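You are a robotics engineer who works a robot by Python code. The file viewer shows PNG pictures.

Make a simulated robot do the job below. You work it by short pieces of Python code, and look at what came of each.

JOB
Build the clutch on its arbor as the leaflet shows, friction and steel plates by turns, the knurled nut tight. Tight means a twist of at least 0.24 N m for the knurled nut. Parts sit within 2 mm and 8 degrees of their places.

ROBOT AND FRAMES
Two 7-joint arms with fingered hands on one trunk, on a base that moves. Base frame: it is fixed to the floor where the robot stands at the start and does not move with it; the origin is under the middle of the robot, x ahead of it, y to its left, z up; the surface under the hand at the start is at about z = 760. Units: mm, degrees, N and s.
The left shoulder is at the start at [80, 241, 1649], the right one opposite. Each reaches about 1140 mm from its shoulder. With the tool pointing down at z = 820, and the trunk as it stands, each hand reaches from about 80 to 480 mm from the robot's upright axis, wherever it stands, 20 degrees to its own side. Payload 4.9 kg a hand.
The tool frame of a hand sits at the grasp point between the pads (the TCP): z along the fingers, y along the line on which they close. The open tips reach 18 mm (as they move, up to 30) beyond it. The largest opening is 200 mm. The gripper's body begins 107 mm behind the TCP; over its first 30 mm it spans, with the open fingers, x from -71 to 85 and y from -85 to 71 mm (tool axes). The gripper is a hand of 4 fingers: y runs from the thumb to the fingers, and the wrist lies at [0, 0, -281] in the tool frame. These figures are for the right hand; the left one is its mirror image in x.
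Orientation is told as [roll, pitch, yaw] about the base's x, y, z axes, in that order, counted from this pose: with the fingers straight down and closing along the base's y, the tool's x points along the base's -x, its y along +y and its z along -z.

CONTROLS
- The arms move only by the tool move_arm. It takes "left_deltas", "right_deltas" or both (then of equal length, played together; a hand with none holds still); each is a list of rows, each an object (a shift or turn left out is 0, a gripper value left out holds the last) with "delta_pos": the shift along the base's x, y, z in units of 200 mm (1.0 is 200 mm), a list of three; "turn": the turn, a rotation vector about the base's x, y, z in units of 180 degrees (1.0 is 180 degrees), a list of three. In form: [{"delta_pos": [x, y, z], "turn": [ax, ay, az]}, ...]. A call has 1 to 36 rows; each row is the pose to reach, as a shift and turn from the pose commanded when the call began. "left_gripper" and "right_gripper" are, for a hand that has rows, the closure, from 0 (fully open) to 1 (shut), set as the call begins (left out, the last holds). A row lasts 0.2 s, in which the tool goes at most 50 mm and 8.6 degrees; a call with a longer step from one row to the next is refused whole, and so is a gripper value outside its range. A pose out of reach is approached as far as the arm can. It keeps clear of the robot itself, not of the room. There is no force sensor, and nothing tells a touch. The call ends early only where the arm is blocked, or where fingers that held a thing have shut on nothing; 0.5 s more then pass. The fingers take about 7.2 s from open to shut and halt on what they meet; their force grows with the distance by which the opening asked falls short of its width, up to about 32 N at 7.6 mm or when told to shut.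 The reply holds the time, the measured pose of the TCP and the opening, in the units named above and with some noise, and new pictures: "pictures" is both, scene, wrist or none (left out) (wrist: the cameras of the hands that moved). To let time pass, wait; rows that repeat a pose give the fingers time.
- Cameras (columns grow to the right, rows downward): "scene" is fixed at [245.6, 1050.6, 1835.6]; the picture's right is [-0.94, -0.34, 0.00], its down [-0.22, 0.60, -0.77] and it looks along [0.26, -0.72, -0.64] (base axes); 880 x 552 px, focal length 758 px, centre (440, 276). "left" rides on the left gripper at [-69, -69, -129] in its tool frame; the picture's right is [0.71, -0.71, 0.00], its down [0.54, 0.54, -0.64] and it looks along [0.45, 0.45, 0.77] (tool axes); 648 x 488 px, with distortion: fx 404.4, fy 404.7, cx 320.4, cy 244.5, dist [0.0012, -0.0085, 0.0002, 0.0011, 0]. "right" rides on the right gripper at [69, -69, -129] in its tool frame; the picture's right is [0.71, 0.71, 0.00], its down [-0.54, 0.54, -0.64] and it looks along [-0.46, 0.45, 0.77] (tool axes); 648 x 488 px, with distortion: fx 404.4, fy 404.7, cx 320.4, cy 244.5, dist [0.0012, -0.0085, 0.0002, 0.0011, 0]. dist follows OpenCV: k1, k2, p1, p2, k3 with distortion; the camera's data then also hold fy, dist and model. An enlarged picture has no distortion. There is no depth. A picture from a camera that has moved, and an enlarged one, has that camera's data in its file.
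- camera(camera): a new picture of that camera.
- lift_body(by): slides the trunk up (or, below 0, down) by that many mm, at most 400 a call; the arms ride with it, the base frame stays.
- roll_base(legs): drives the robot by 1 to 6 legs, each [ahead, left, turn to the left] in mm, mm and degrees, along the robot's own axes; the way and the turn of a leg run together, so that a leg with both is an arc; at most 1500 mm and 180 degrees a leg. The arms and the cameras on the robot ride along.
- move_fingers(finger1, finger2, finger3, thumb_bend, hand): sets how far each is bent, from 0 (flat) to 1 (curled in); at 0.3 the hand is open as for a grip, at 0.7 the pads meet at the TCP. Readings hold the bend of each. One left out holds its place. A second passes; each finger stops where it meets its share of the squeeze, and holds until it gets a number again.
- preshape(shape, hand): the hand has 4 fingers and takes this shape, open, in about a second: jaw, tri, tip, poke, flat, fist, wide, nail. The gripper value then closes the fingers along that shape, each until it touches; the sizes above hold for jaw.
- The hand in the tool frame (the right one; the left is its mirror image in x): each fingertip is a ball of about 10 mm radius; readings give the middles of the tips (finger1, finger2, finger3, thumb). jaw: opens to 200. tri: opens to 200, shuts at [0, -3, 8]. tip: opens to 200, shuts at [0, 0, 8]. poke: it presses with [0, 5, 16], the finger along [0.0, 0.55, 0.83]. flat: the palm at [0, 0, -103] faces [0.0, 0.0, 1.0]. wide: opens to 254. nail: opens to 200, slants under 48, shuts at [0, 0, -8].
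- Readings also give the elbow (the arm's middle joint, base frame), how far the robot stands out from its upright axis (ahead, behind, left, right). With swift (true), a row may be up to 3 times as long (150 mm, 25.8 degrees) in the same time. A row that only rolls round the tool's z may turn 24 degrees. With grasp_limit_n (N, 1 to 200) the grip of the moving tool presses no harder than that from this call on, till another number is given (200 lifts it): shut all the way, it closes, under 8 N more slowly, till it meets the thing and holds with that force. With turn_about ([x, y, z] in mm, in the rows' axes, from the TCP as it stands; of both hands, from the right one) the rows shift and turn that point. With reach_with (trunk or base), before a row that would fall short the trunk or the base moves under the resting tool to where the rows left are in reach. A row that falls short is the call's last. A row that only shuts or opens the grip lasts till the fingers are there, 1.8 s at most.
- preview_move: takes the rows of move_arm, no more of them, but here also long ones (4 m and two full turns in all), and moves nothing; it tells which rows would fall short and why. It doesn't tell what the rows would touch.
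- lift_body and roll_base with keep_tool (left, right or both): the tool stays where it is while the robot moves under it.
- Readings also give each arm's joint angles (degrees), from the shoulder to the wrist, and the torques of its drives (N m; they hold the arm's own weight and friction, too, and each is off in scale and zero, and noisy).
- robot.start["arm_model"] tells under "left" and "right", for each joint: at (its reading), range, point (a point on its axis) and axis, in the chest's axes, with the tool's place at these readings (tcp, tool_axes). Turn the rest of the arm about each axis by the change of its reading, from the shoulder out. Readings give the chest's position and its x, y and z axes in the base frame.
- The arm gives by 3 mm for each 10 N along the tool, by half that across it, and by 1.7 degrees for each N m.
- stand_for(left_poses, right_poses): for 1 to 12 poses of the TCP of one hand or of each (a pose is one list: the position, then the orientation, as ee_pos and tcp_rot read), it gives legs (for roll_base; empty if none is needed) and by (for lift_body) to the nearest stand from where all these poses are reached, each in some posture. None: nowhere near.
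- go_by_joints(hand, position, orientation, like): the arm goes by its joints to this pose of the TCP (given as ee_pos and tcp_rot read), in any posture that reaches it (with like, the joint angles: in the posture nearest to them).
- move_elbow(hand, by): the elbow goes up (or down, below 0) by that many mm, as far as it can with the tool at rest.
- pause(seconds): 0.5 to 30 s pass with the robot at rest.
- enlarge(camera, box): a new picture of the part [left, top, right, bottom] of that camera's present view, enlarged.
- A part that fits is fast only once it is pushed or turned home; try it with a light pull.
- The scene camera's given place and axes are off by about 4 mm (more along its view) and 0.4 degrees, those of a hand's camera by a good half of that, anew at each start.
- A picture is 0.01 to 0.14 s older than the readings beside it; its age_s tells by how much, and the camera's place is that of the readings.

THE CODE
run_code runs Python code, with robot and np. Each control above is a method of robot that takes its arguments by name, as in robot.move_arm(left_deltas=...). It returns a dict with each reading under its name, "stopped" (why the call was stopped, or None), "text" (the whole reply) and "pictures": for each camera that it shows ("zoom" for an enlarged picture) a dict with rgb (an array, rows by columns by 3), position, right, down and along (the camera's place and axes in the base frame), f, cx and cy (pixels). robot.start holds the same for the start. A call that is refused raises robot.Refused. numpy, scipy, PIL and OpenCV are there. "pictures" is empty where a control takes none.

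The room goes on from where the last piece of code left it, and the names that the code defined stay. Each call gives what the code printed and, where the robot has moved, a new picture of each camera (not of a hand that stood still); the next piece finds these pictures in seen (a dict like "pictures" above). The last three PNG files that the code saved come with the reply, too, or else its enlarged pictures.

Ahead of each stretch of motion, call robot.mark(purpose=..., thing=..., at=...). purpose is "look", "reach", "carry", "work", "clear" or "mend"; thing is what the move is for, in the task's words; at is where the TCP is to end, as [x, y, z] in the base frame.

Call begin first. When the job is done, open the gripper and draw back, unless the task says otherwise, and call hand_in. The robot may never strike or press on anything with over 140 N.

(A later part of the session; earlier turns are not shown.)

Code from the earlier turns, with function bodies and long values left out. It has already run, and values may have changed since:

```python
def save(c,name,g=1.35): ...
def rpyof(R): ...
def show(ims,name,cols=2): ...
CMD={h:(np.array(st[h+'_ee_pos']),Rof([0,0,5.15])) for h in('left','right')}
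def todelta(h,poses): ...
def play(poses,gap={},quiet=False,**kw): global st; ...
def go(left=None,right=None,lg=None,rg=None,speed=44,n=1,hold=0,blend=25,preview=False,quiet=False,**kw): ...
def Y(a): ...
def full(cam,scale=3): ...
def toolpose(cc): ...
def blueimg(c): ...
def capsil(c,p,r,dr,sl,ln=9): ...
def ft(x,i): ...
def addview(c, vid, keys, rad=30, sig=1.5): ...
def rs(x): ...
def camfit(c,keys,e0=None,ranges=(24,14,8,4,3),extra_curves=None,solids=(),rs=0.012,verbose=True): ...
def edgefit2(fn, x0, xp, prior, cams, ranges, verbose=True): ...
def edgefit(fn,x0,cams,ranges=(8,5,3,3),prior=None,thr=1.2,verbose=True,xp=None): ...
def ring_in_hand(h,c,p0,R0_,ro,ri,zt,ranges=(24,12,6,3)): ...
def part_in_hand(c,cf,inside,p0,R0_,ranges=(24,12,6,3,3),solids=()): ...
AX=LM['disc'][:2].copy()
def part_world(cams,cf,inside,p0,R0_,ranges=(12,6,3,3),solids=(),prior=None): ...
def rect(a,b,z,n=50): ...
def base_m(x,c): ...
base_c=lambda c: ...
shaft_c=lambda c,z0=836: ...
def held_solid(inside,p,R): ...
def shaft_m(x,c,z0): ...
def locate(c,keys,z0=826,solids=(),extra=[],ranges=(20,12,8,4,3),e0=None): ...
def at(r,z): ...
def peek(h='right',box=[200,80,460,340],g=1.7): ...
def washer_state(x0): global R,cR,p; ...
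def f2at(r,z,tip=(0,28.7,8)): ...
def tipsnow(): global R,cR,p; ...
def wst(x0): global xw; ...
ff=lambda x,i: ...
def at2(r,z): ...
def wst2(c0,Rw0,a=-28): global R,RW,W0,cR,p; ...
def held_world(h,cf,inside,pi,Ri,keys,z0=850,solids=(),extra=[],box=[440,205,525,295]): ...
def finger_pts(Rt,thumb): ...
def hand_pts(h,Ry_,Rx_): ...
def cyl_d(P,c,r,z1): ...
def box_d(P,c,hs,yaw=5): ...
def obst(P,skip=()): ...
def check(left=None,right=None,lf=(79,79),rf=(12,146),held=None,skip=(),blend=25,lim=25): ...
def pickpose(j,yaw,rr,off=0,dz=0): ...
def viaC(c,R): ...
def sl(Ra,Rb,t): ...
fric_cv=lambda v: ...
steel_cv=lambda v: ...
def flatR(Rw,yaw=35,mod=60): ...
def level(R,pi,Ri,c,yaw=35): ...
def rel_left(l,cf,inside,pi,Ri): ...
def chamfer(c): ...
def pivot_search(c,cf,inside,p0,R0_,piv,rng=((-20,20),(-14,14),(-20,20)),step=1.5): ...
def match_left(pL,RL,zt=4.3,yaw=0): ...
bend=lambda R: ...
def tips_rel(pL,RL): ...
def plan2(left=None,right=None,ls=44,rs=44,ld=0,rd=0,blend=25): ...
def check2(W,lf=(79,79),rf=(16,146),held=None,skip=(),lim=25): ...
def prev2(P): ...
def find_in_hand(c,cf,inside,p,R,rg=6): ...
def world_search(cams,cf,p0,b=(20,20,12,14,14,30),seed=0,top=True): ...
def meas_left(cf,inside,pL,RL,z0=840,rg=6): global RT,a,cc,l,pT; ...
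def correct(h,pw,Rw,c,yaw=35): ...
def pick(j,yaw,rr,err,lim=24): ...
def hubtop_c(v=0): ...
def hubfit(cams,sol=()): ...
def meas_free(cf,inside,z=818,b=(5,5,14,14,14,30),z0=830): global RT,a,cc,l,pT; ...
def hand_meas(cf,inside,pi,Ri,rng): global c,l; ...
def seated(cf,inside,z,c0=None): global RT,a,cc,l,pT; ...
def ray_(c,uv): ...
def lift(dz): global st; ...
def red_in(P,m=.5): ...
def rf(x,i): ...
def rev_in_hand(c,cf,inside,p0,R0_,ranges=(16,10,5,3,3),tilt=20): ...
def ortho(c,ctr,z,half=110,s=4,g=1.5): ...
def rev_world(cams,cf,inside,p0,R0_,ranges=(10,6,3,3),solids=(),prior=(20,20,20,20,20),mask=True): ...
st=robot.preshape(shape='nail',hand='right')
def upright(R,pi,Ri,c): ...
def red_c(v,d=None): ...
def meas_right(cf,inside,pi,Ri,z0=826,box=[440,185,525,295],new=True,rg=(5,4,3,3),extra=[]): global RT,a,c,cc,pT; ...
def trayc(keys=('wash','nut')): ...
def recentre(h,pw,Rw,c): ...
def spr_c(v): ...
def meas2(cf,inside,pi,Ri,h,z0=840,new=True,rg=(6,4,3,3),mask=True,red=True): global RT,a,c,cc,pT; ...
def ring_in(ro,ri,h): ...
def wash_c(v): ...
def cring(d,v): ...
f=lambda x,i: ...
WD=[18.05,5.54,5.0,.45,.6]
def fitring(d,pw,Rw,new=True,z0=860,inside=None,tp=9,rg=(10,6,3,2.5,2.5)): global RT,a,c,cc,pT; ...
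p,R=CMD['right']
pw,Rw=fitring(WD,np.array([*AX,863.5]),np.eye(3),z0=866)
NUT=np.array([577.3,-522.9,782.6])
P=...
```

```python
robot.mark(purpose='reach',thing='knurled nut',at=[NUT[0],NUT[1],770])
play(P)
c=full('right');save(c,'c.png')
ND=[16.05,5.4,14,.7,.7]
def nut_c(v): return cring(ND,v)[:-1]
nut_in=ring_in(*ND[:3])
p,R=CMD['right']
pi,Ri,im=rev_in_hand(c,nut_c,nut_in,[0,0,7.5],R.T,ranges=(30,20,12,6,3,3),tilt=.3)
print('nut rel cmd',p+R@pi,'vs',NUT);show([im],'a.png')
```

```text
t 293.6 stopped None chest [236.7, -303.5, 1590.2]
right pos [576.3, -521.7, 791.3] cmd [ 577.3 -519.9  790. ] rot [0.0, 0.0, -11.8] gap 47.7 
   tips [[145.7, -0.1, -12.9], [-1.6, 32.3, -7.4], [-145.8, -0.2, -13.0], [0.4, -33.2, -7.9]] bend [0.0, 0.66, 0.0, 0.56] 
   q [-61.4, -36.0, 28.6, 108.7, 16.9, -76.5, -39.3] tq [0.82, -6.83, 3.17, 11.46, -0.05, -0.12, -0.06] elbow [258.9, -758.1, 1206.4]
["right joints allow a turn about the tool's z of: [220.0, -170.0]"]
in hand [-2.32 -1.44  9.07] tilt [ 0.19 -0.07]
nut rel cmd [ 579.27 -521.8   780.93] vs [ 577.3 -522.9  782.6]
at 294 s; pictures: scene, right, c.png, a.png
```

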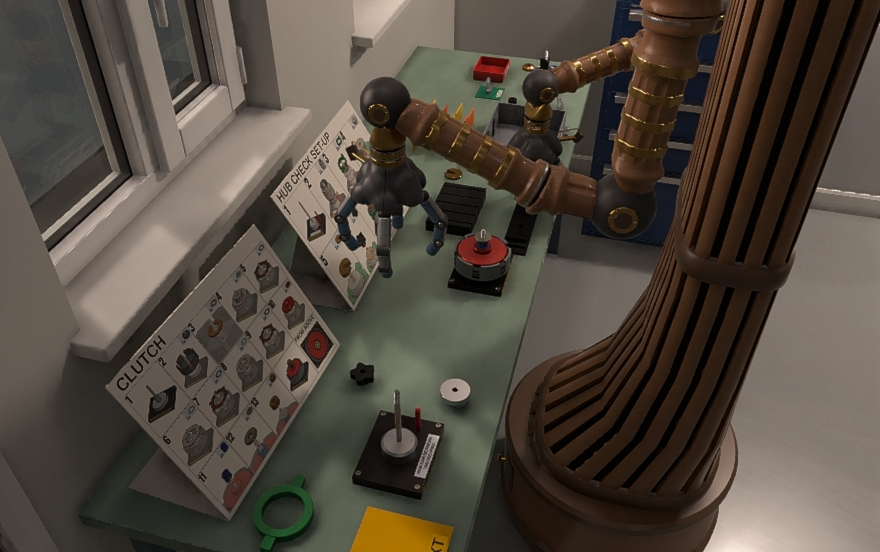

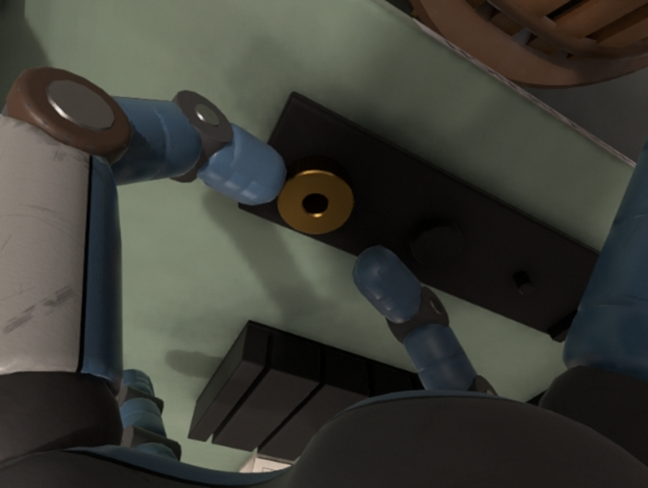

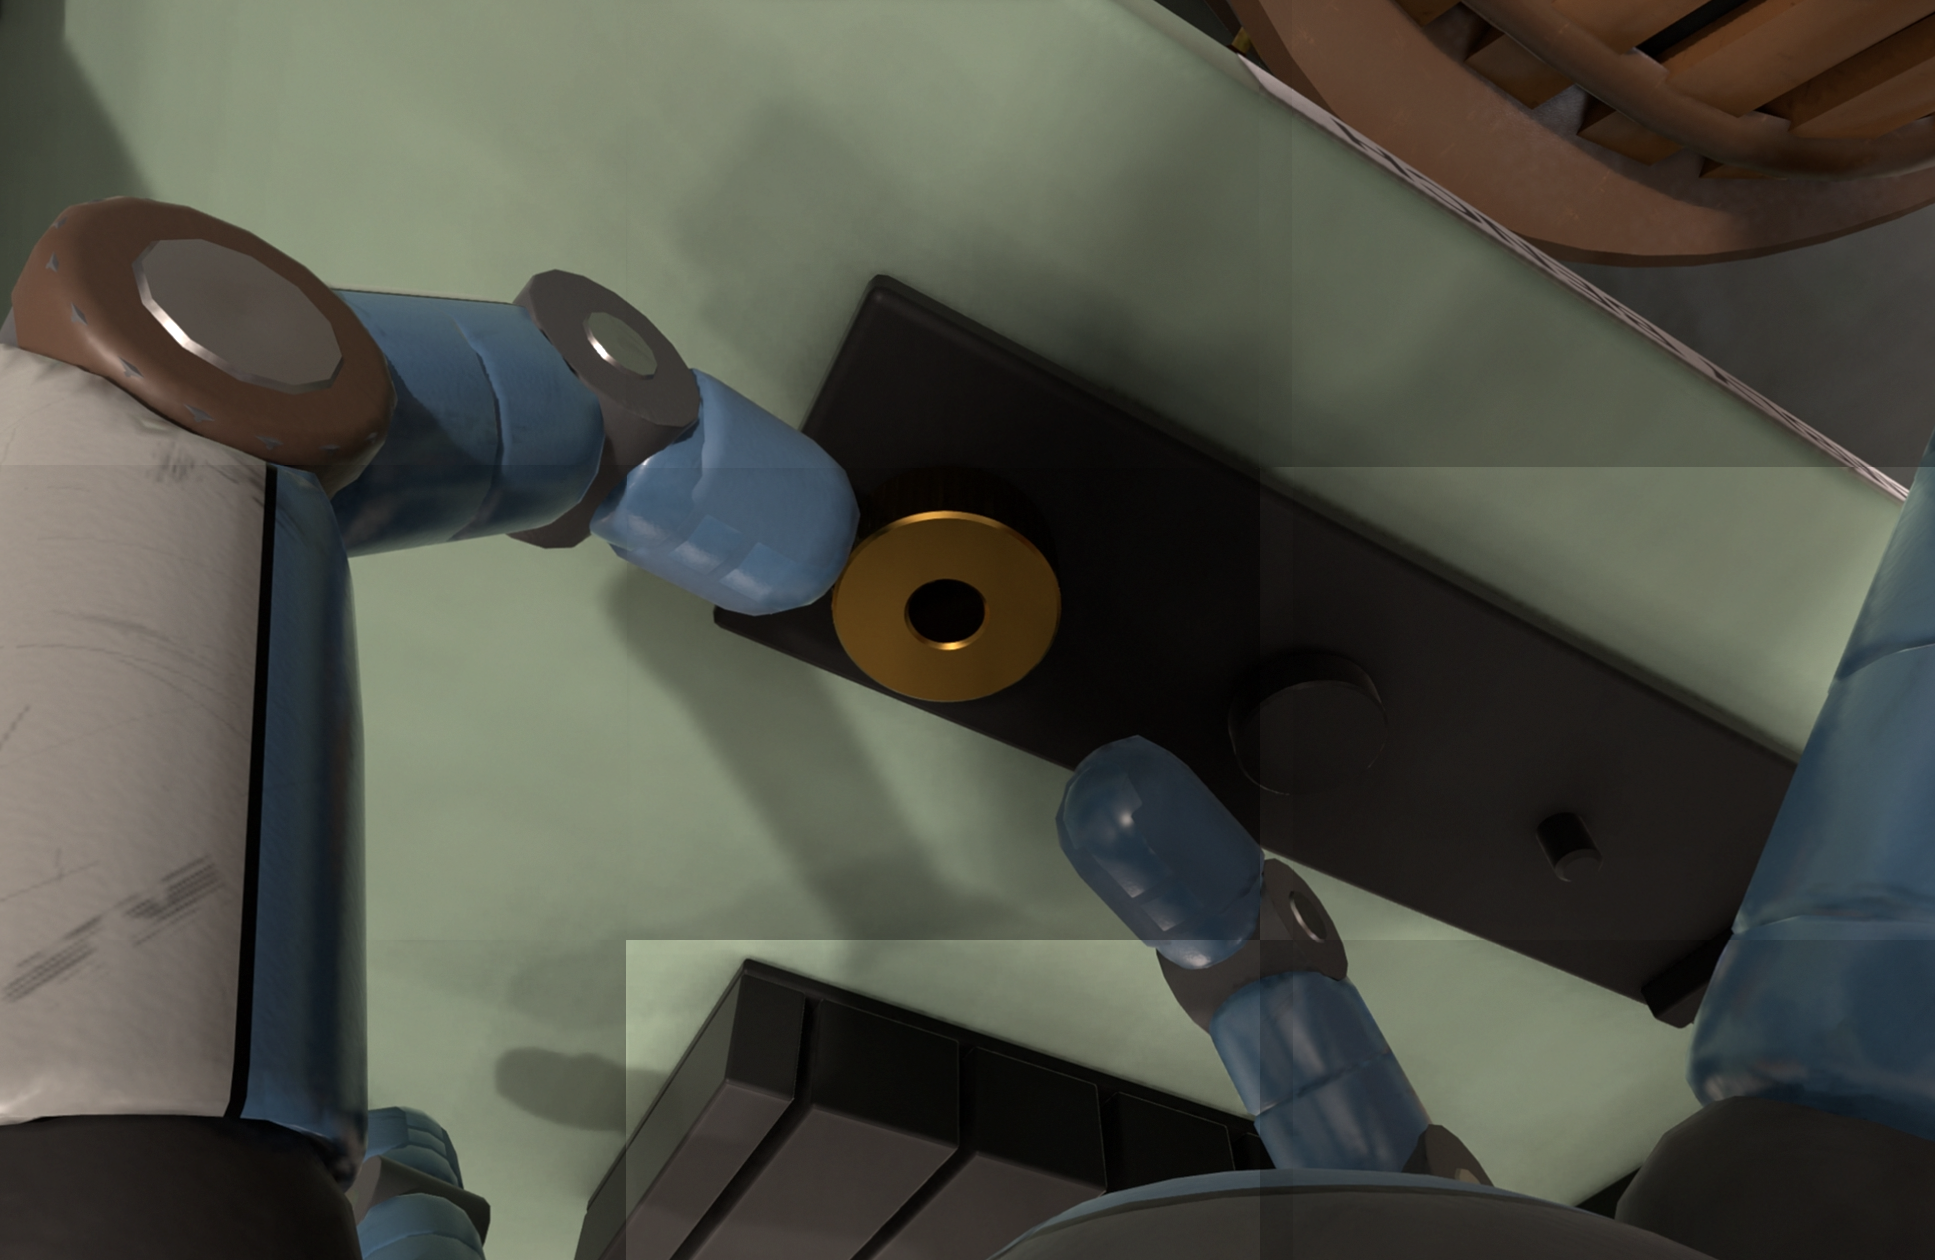

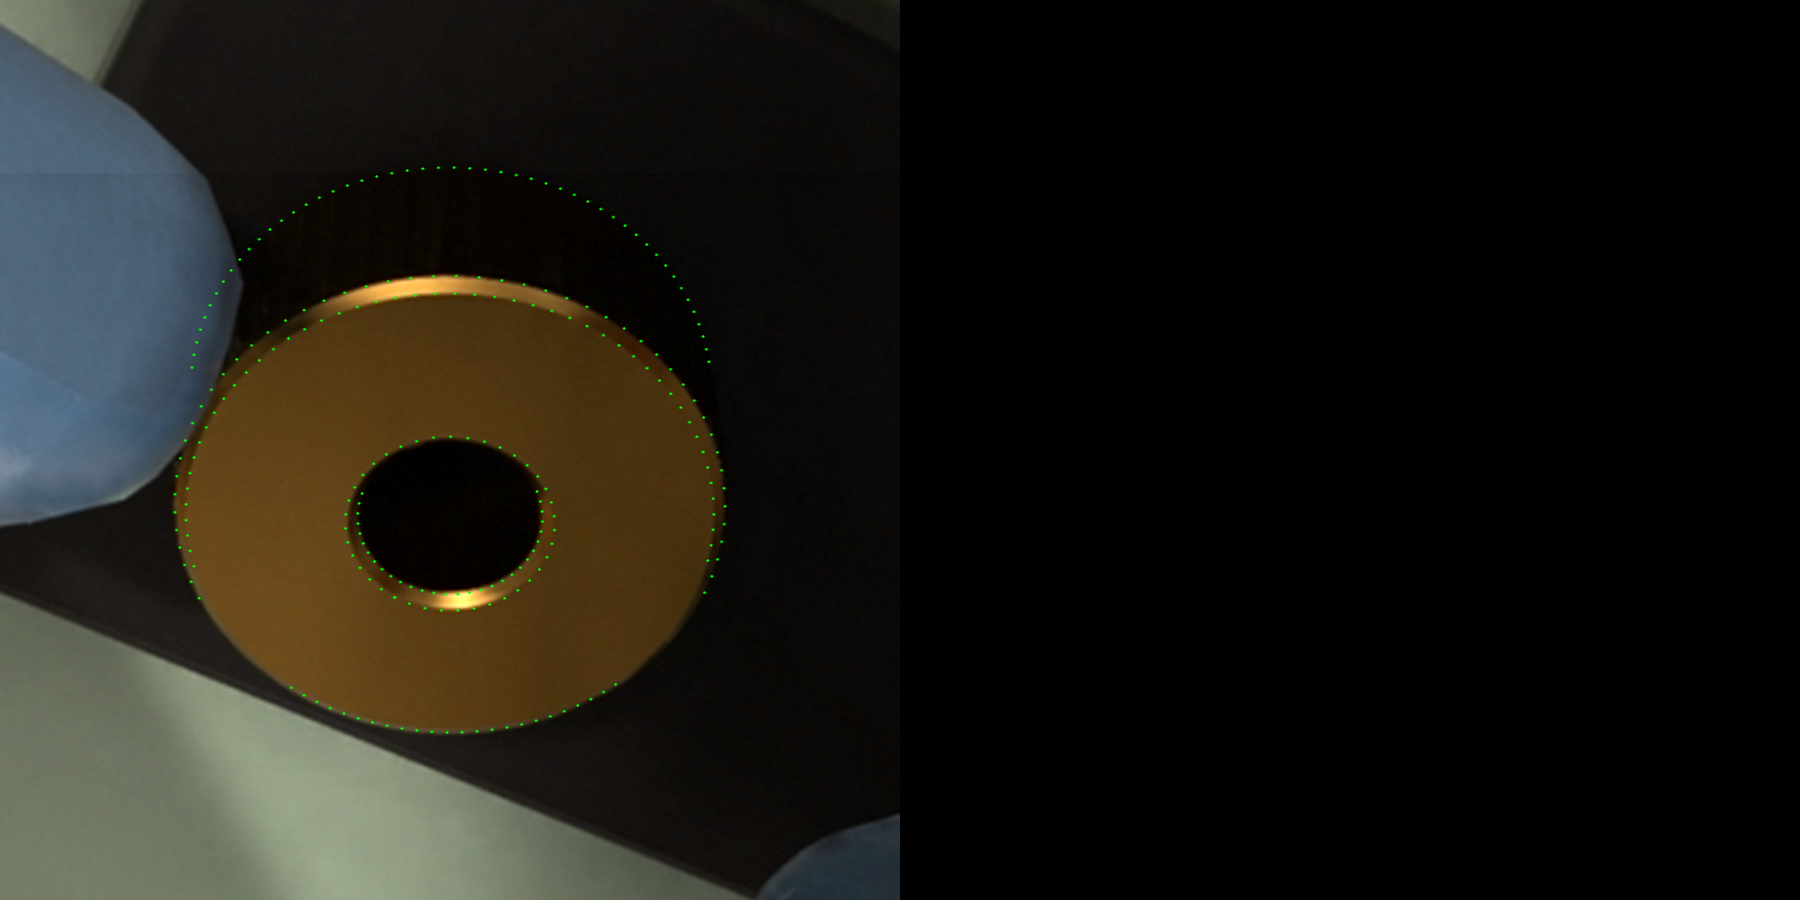

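```python
go(right=[((578.7,-521.3,780),Y(-12)),((578.7,-521.3,768.4),Y(-12))],rg=42,speed=8,blend=4)
c=full('right')
p,R=CMD['right']
pi,Ri,im=rev_in_hand(c,nut_c,nut_in,[0,0,-13],R.T,ranges=(30,20,12,6,3,3),tilt=.3)
print('nut rel cmd',p+R@pi);show([im],'a.png')
```

```text
t 294.9 stopped None chest [236.8, -303.5, 1590.2]
right pos [577.4, -521.3, 769.2] cmd [ 578.7 -521.3  768.4] rot [0.0, 0.0, -11.8] gap 41.7 
   tips [[145.7, -0.1, -12.9], [-0.6, 29.8, -8.5], [-145.8, -0.2, -13.0], [-0.1, -31.1, -8.6]] bend [0.0, 0.67, 0.0, 0.56] 
   q [-61.5, -34.8, 28.6, 104.9, 16.5, -74.0, -40.2] tq [0.78, -6.44, 2.98, 11.0, -0.2, 0.05, -0.04] elbow [266.9, -750.5, 1202.2]
["right joints allow a turn about the tool's z of: [220.0, -170.0]"]
in hand [  0.19  -1.19 -13.03] tilt [ 0.08 -0.  ]
nut rel cmd [ 578.27 -522.42  781.43]
at 295 s; pictures: scene, right, a.png
```

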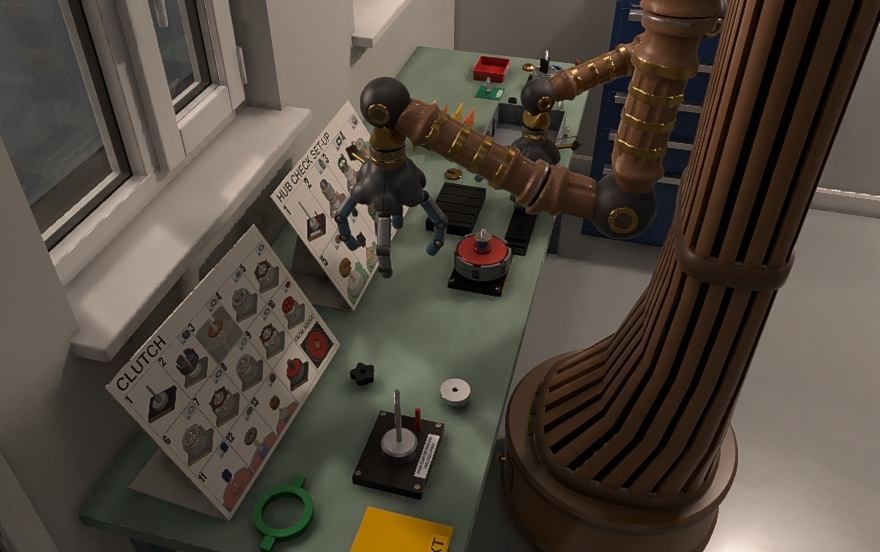

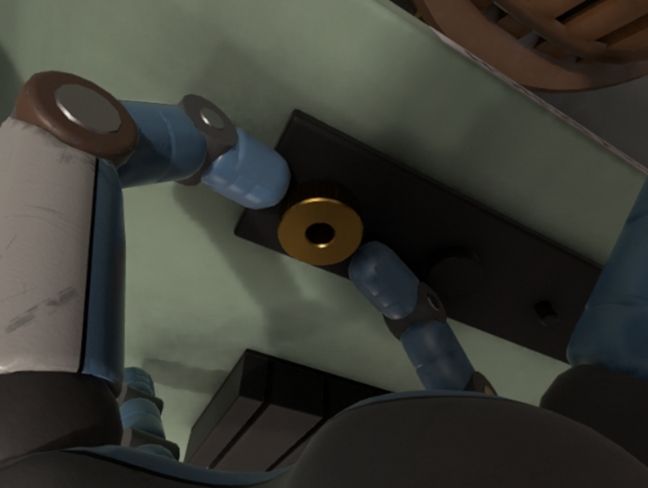

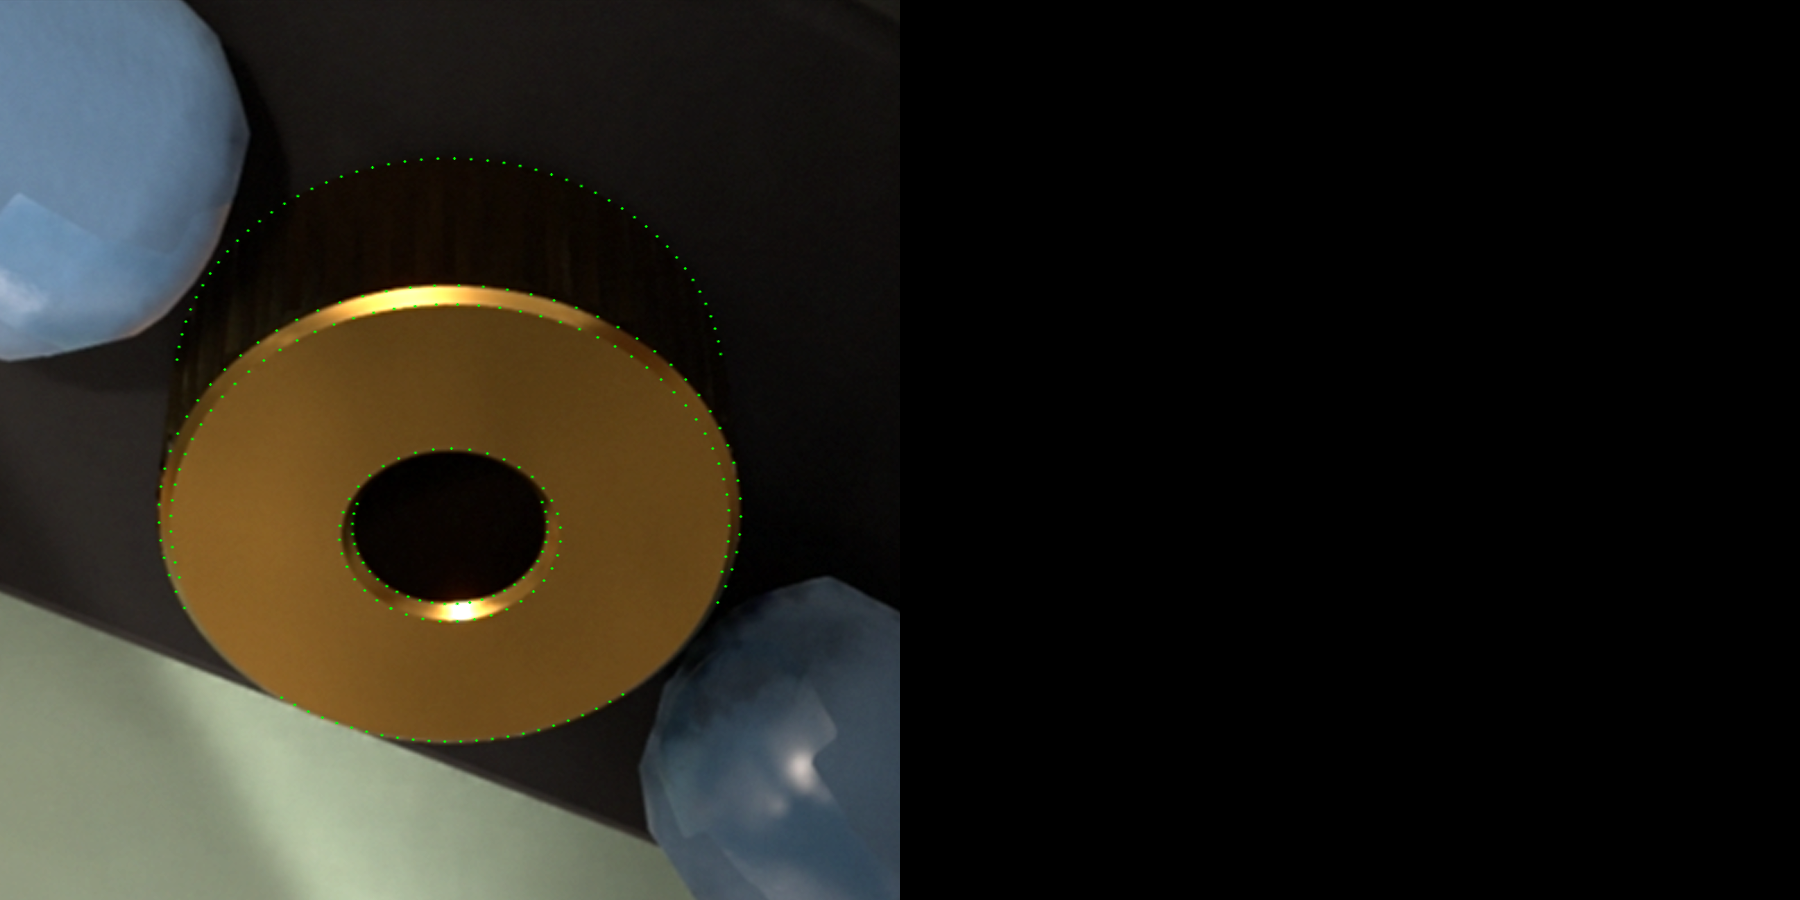

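```python
p,R=CMD['right']
play({'right':[(p,R)]},{'right':0},grasp_limit_n=8)
c=full('right')
pi,Ri,im=rev_in_hand(c,nut_c,nut_in,pi,Ri,ranges=(20,12,6,3,3),tilt=10);show([im],'a.png')
tg,Rt=upright(Y(125),pi,Ri,[*AX,880.7+14+7]);tg=tg+[1.0,1.0,-2.5]
print(tg,rpyof(Rt))
X=[(p+[0,0,z],R) for z in (6,14,24)]
sv=CMD['right'];CMD['right']=X[-1]
P=plan2(right=[(p+[0,5,85],Y(-8)),((583,-440,890),Y(35)),((595,-320,908),Y(85)),(tg+[0,-10,13],Y(122)),(tg,Rt)],rs=40);CMD['right']=sv
P['right']=X+P['right']
print(np.array([[*q[0],rpyof(q[1])[2]] for q in P['right']]));check2(P,rf=(24,120),skip=('spr','wash','nut'));check2(P,rf=(24,135),skip=('spr','wash','nut'))
print(robot.preview_move(right_deltas=todelta('right',P['right']))['text'])
```

```text
t 296.4 stopped None chest [236.7, -303.6, 1590.2]
right pos [577.2, -521.3, 768.9] cmd [ 578.7 -521.3  768.4] rot [0.0, 0.0, -11.8] gap 28.4 
   tips [[131.3, -0.4, -1.9], [-0.3, 22.5, -9.4], [-131.1, 0.8, -2.0], [-0.1, -23.0, -8.6]] bend [0.15, 0.71, 0.16, 0.59] 
   q [-61.5, -34.8, 28.5, 104.8, 16.5, -74.0, -40.1] tq [0.4, -5.63, 3.29, 11.14, -0.18, 0.04, 0.01] elbow [266.9, -750.5, 1202.2]
["right joints allow a turn about the tool's z of: [220.0, -170.0]"]
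in hand [ -0.43  -0.03 -13.44] tilt [-0.07 -0.45]
[ 605.18 -211.34  885.76] [ -0.45  -0.07 125.  ]
[[ 578.7  -521.3   774.4   -12.  ]
 [ 578.7  -521.3   782.4   -12.  ]
 [ 578.7  -521.3   792.4   -12.  ]
 [ 578.7  -520.57  801.26  -11.42]
 [ 578.7  -519.35  816.13  -10.44]
 [ 578.71 -517.52  836.54   -9.02]
 [ 578.91 -512.78  853.75   -6.04]
 [ 579.45 -503.02  859.77   -0.51]
 [ 580.11 -491.31  865.39    6.08]
 [ 580.78 -479.36  871.12   12.82]
 [ 581.46 -467.4   876.86   19.56]
 [ 582.13 -455.44  882.59   26.3 ]
 [ 582.83 -443.35  888.23   33.04]
 [ 584.15 -428.53  891.71   39.78]
 [ 585.76 -412.36  894.15   46.51]
 [ 587.38 -396.19  896.57   53.25]
 [ 589.   -380.02  899.     59.99]
 [ 590.62 -363.84  901.42   66.73]
 [ 592.23 -347.67  903.85   73.47]
 [ 593.85 -331.5   906.27   80.21]
 [ 595.54 -314.75  907.38   86.95]
 [ 597.39 -296.84  905.83   93.69]
 [ 599.24 -278.87  904.15  100.43]
 [ 601.06 -261.28  902.5   107.02]
 [ 602.62 -246.15  901.08  112.7 ]
 [ 603.89 -233.77  899.88  117.34]
 [ 604.77 -223.9   897.29  120.93]
 [ 605.1  -216.2   891.12  123.48]
 [ 605.18 -211.34  885.76  125.  ]]
29 rows {'right-table': (-4.6, 0), 'right-shaft': (7.5, 28)}
29 rows {'right-table': (-4.6, 0), 'right-shaft': (7.5, 28)}
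every row is in reach
right fingertips at the last pose, as now bent (base frame): [[680.0, -320.0, 890.0], [586.0, -226.0, 896.0], [529.0, -106.0, 889.0], [623.0, -200.0, 896.0]]
at 296 s; pictures: scene, right, a.png
```

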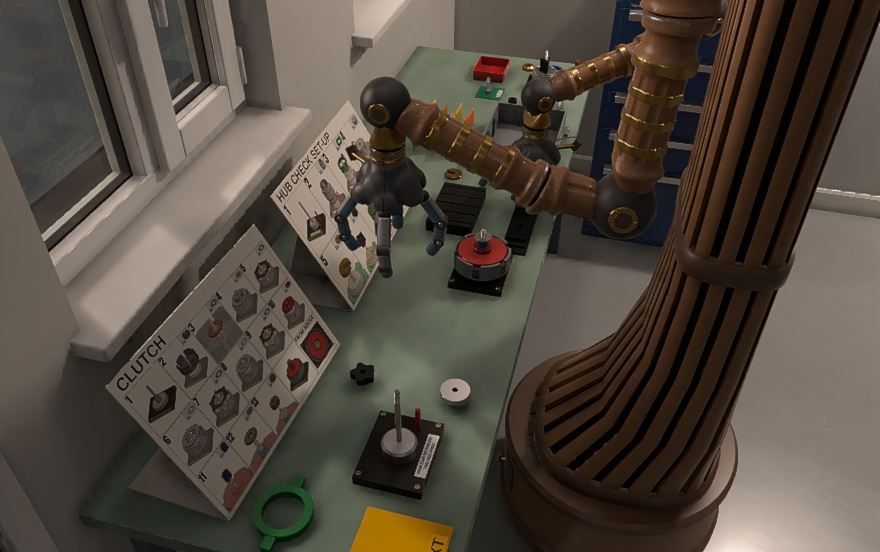

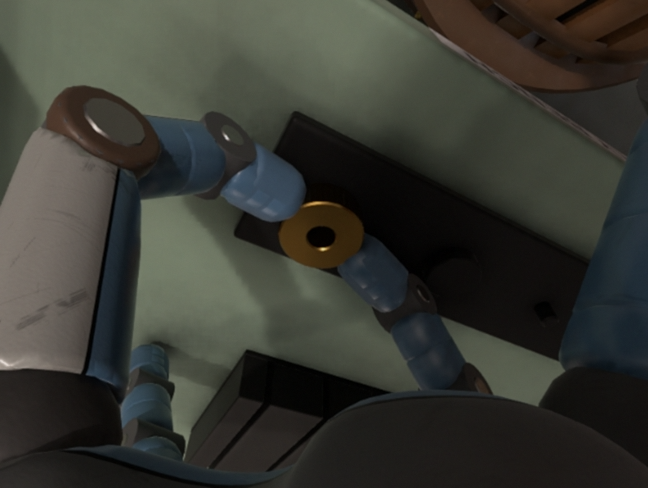

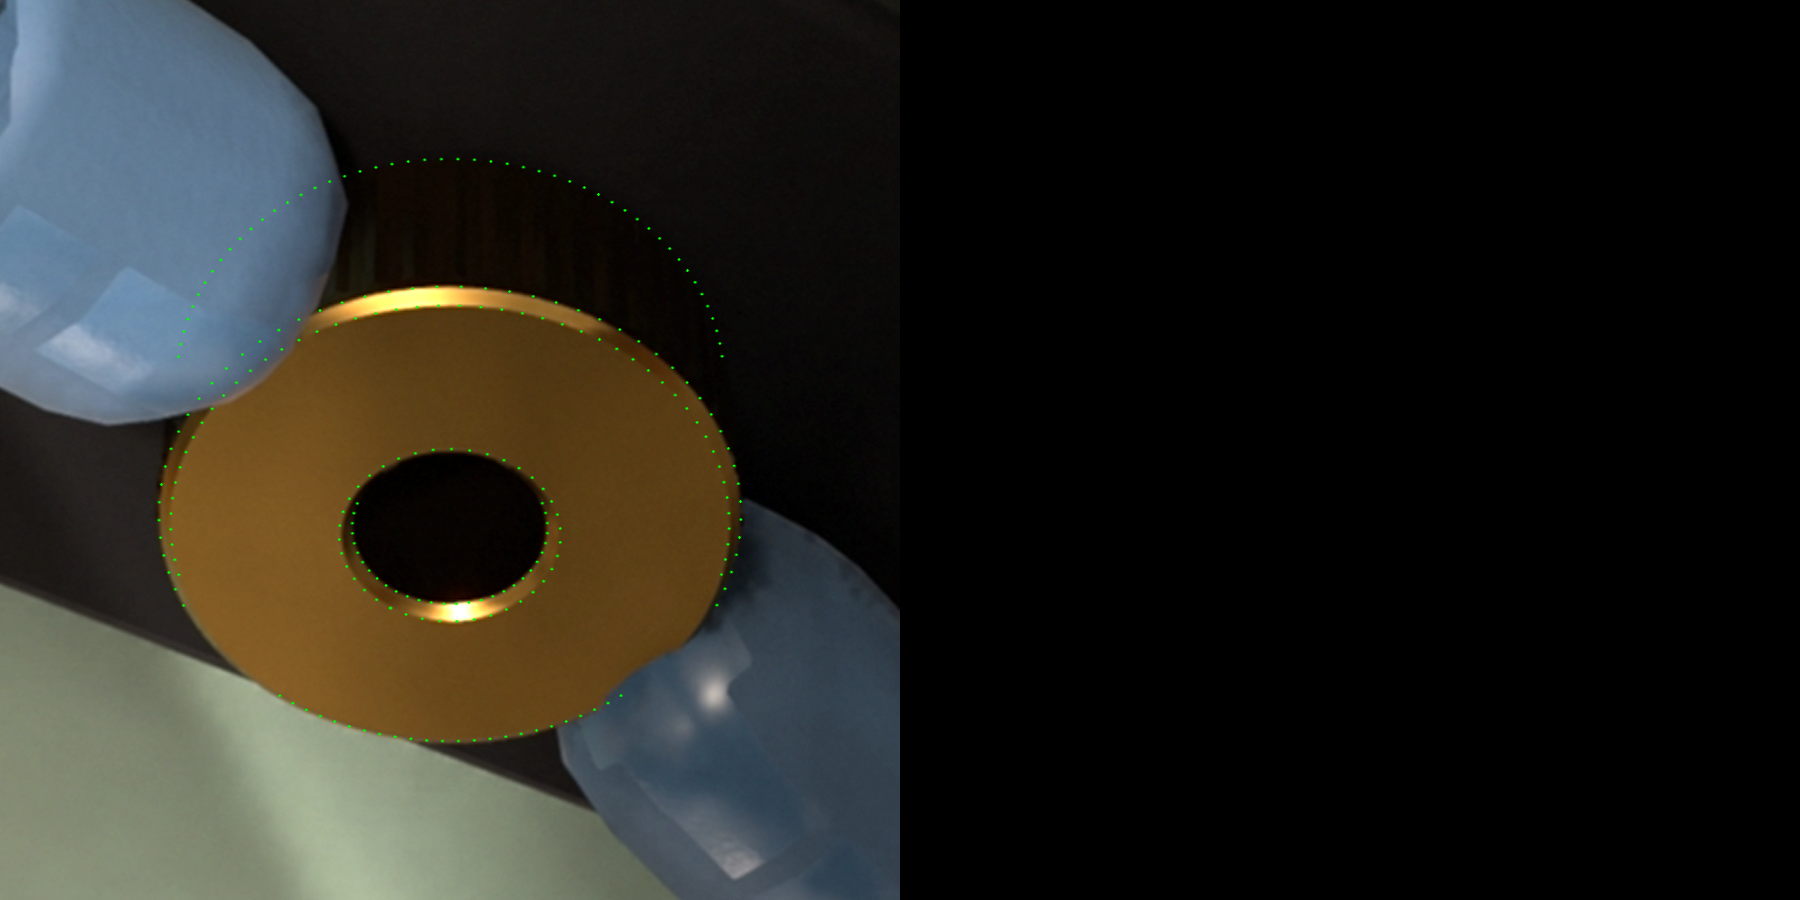

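```python
sv=CMD['right'];CMD['right']=X[-1]
P=plan2(right=[(p+[0,5,85],Y(-8)),((583,-440,893),Y(35)),((595,-320,914),Y(85)),(tg+[0,-10,13],Y(122)),(tg,Rt)],rs=46);CMD['right']=sv
P['right']=X+P['right']
robot.mark(purpose='carry',thing='knurled nut',at=[AX[0],AX[1],880])
play(P)
pw,Rw=fitring(ND,np.array([*AX,901]),np.eye(3),z0=866,rg=(25,15,8,4,2.5,2.5),tp=4)
```

```text
t 302.6 stopped None chest [239.6, -302.0, 1589.5]
right pos [603.8, -212.3, 888.3] cmd [ 605.18 -211.34  885.76] rot [-0.1, 0.2, 124.8] gap 28.3 
   tips [[115.9, 0.6, 6.1], [-0.3, 22.5, -9.4], [-116.0, 0.4, 5.9], [-0.1, -23.0, -8.6]] bend [0.26, 0.71, 0.26, 0.59] 
   q [-88.9, -6.3, 39.6, 104.5, 3.8, -99.4, -159.6] tq [0.66, 9.25, 0.42, 12.82, -0.15, 0.11, -0.03] elbow [360.3, -548.5, 1142.3]
["right joints allow a turn about the tool's z of: [330.0, -10.0]"]
fit [ 0.01  0.01  0.    0.21  0.28 -0.94] n [438] med 0.64
right at [ 604.32 -212.03  888.28] [ -0.11   0.29 124.83] err [-0.86 -0.68  2.52]
fit [ 603.82 -211.93  901.62   -0.58   -0.2 ] n [211, 221] med 0.26
top [ -0.07   0.12 901.62] bottom [ -0.02  -0.02 887.62] tilt [-0.2   0.58] in hand [ -0.3    0.33 -13.34] [-0.3  -0.27]
at 303 s; pictures: scene, right, a.png
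```

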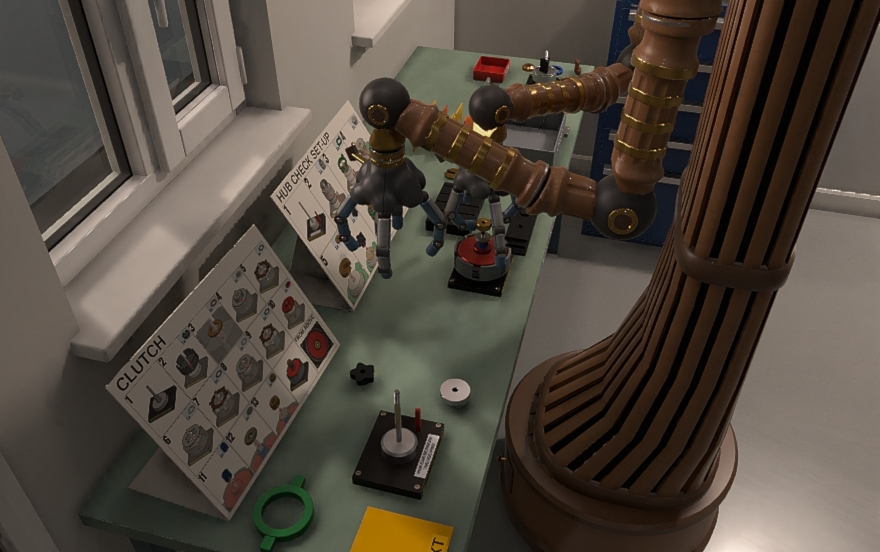

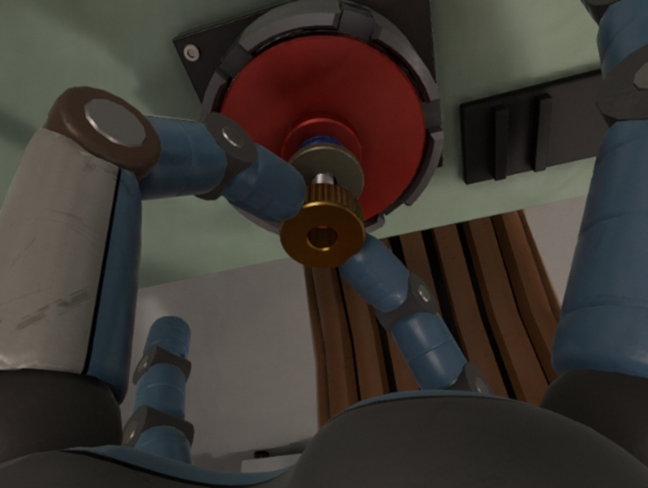

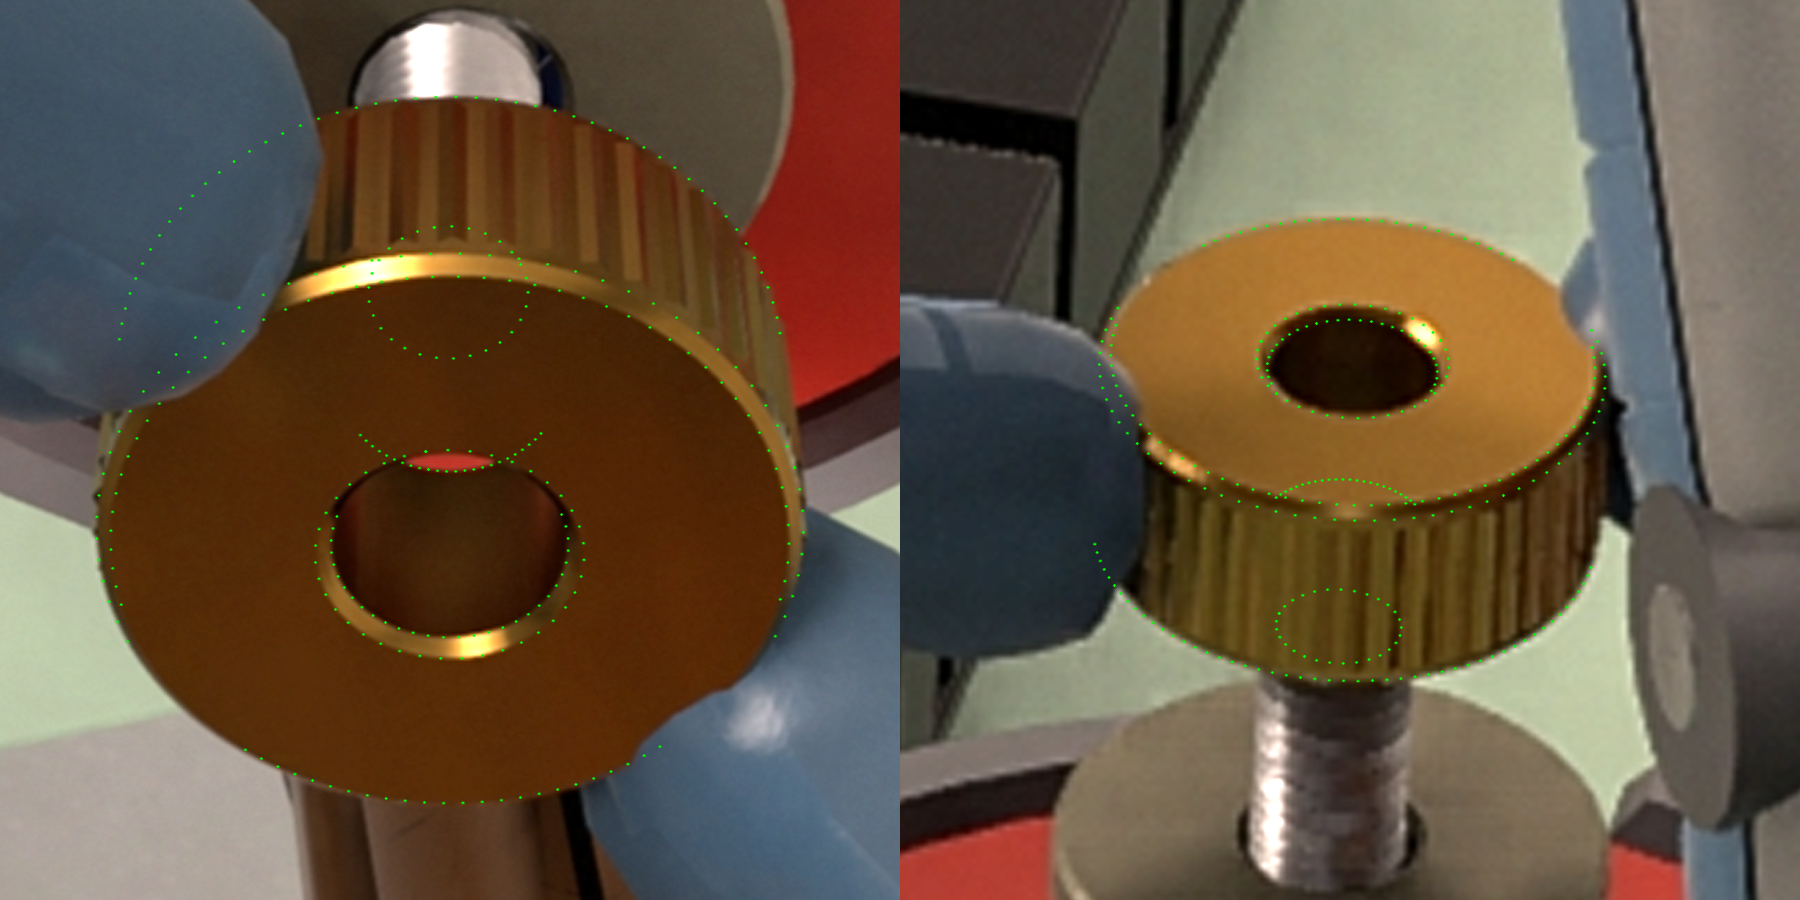

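```python
p,R=CMD['right']
play({'right':[(p+[-.2,.3,-z],R) for z in (3,6,8,9.6)]})
pw,Rw=fitring(ND,pw+[0,0,-9],np.eye(3),z0=866,rg=(15,8,4,2.5,2.5),tp=4)
```

```text
t 303.9 stopped None chest [239.6, -302.0, 1589.5]
right pos [603.3, -211.7, 878.3] cmd [ 604.98 -211.04  876.16] rot [-0.1, 0.2, 124.8] gap 28.3 
   tips [[115.9, 0.6, 6.1], [-0.3, 22.5, -9.4], [-116.0, 0.4, 5.9], [-0.1, -23.0, -8.6]] bend [0.26, 0.71, 0.26, 0.59] 
   q [-88.8, -6.3, 39.3, 103.1, 3.7, -98.0, -159.6] tq [0.71, 9.84, 0.87, 12.63, -0.12, 0.13, -0.1] elbow [360.3, -548.5, 1142.3]
["right joints allow a turn about the tool's z of: [330.0, -10.0]"]
fit [ 0.01  0.01  0.   -0.36 -0.6   0.02] n [430] med 0.58
right at [ 604.35 -211.8   878.1 ] [ -0.21   0.23 124.86] err [-0.63 -0.75  1.94]
fit [ 603.82 -211.71  891.41   -0.47   -0.16] n [209, 225] med 0.45
top [ -0.06   0.35 891.41] bottom [ -0.02   0.23 877.41] tilt [-0.16  0.47] in hand [ -0.32   0.33 -13.31] [-0.25 -0.34]
at 304 s; pictures: scene, right, a.png
```

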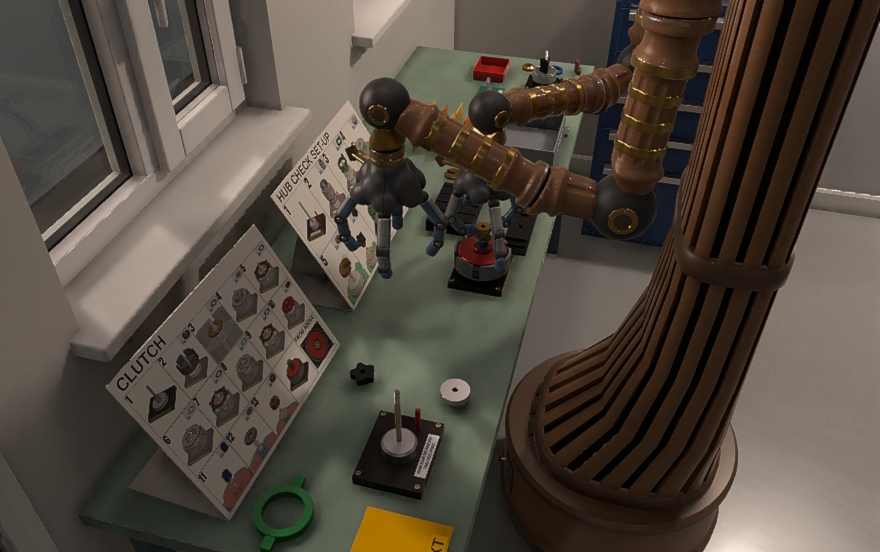

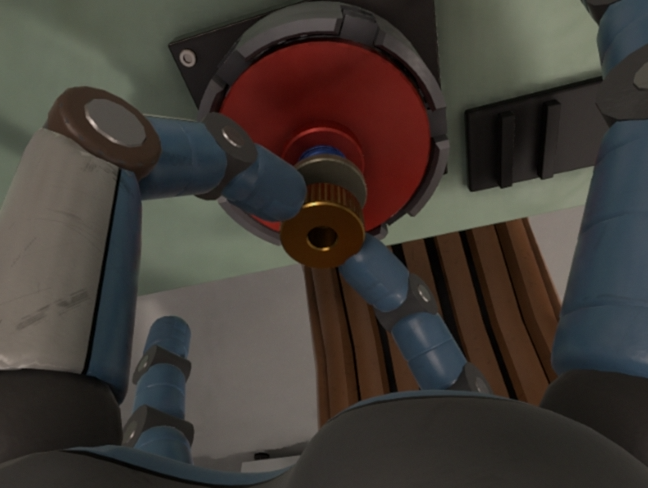

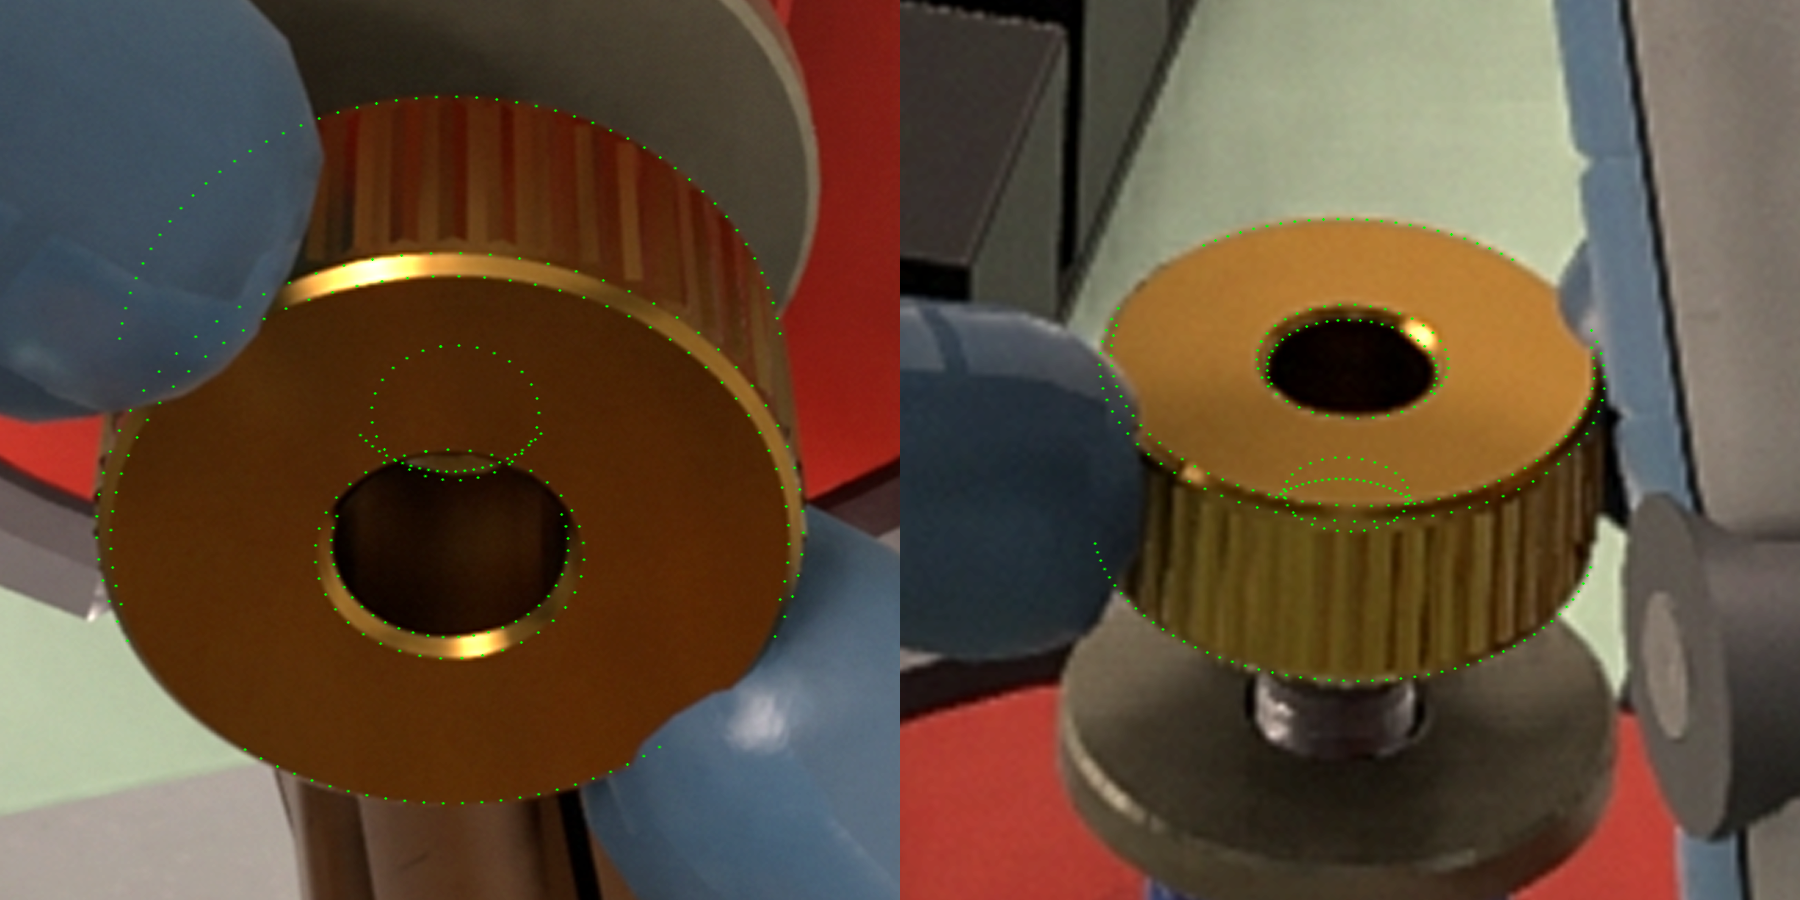

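```python
for k in range(4):
    p,R=CMD['right'];z0_=pw[2]
    play({'right':[(p+[0,0,-3.2],R)]},quiet=True)
    print(st['right_ee_pos'],CMD['right'][0],st['right_joint torques'],st['right_fingertips'][1::2])
    pw,Rw=fitring(ND,pw+[0,0,-2],np.eye(3),z0=866,rg=(15,8,4,2.5,2.5),tp=4)
    if z0_-pw[2]<2.2: break
```

```text
[604.8, -211.7, 874.4] [ 604.98 -211.04  872.96] [0.98, 9.96, 0.7, 13.24, -0.16, 0.18, 0.0] [[-0.3, 22.5, -9.4], [-0.1, -23.0, -8.6]]
fit [ 0.01  0.01 -0.   -1.46 -0.35 -0.64] n [424] med 0.61
right at [ 604.54 -211.82  875.29] [ -0.11   0.36 124.86] err [-0.44 -0.77  2.33]
fit [ 604.1  -211.7   888.71   -0.52   -0.31] n [206, 229] med 0.44
top [  0.21   0.35 888.71] bottom [  0.29   0.22 874.71] tilt [-0.31  0.52] in hand [ -0.27   0.27 -13.42] [-0.24 -0.16]
[605.7, -212.6, 871.4] [ 604.98 -211.04  869.76] [0.96, 10.54, 0.84, 12.85, -0.16, 0.07, 0.0] [[-0.3, 22.5, -9.4], [-0.1, -23.0, -8.6]]
fit [ 0.01  0.01  0.   -1.45 -0.58 -1.03] n [433] med 0.58
right at [ 604.41 -212.45  871.45] [ -0.13   0.3  124.82] err [-0.57 -1.41  1.69]
fit [ 603.93 -212.34  884.82   -0.39   -0.26] n [208, 224] med 0.45
top [  0.05  -0.29 884.82] bottom [  0.11  -0.38 870.82] tilt [-0.26  0.39] in hand [ -0.29   0.3  -13.37] [-0.17 -0.14]
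[604.2, -211.9, 869.2] [ 604.98 -211.04  866.56] [-0.06, 8.97, -0.61, 11.98, 0.35, -0.13, -0.06] [[-0.3, 22.5, -9.4], [-0.1, -23.0, -8.6]]
fit [ 0.01  0.01  0.   -1.29  0.86 -0.72] n [438] med 0.65
right at [ 604.02 -212.18  869.34] [ -0.31   0.22 124.79] err [-0.96 -1.14  2.78]
fit [ 603.89 -212.31  883.16    0.09   -0.14] n [202, 233] med 0.26
top [  0.01  -0.26 883.16] bottom [  0.04  -0.24 869.16] tilt [-0.14 -0.09] in hand [  0.09   0.1  -13.82] [ 0.22 -0.14]
at 306 s; pictures: scene, right, a.png
```

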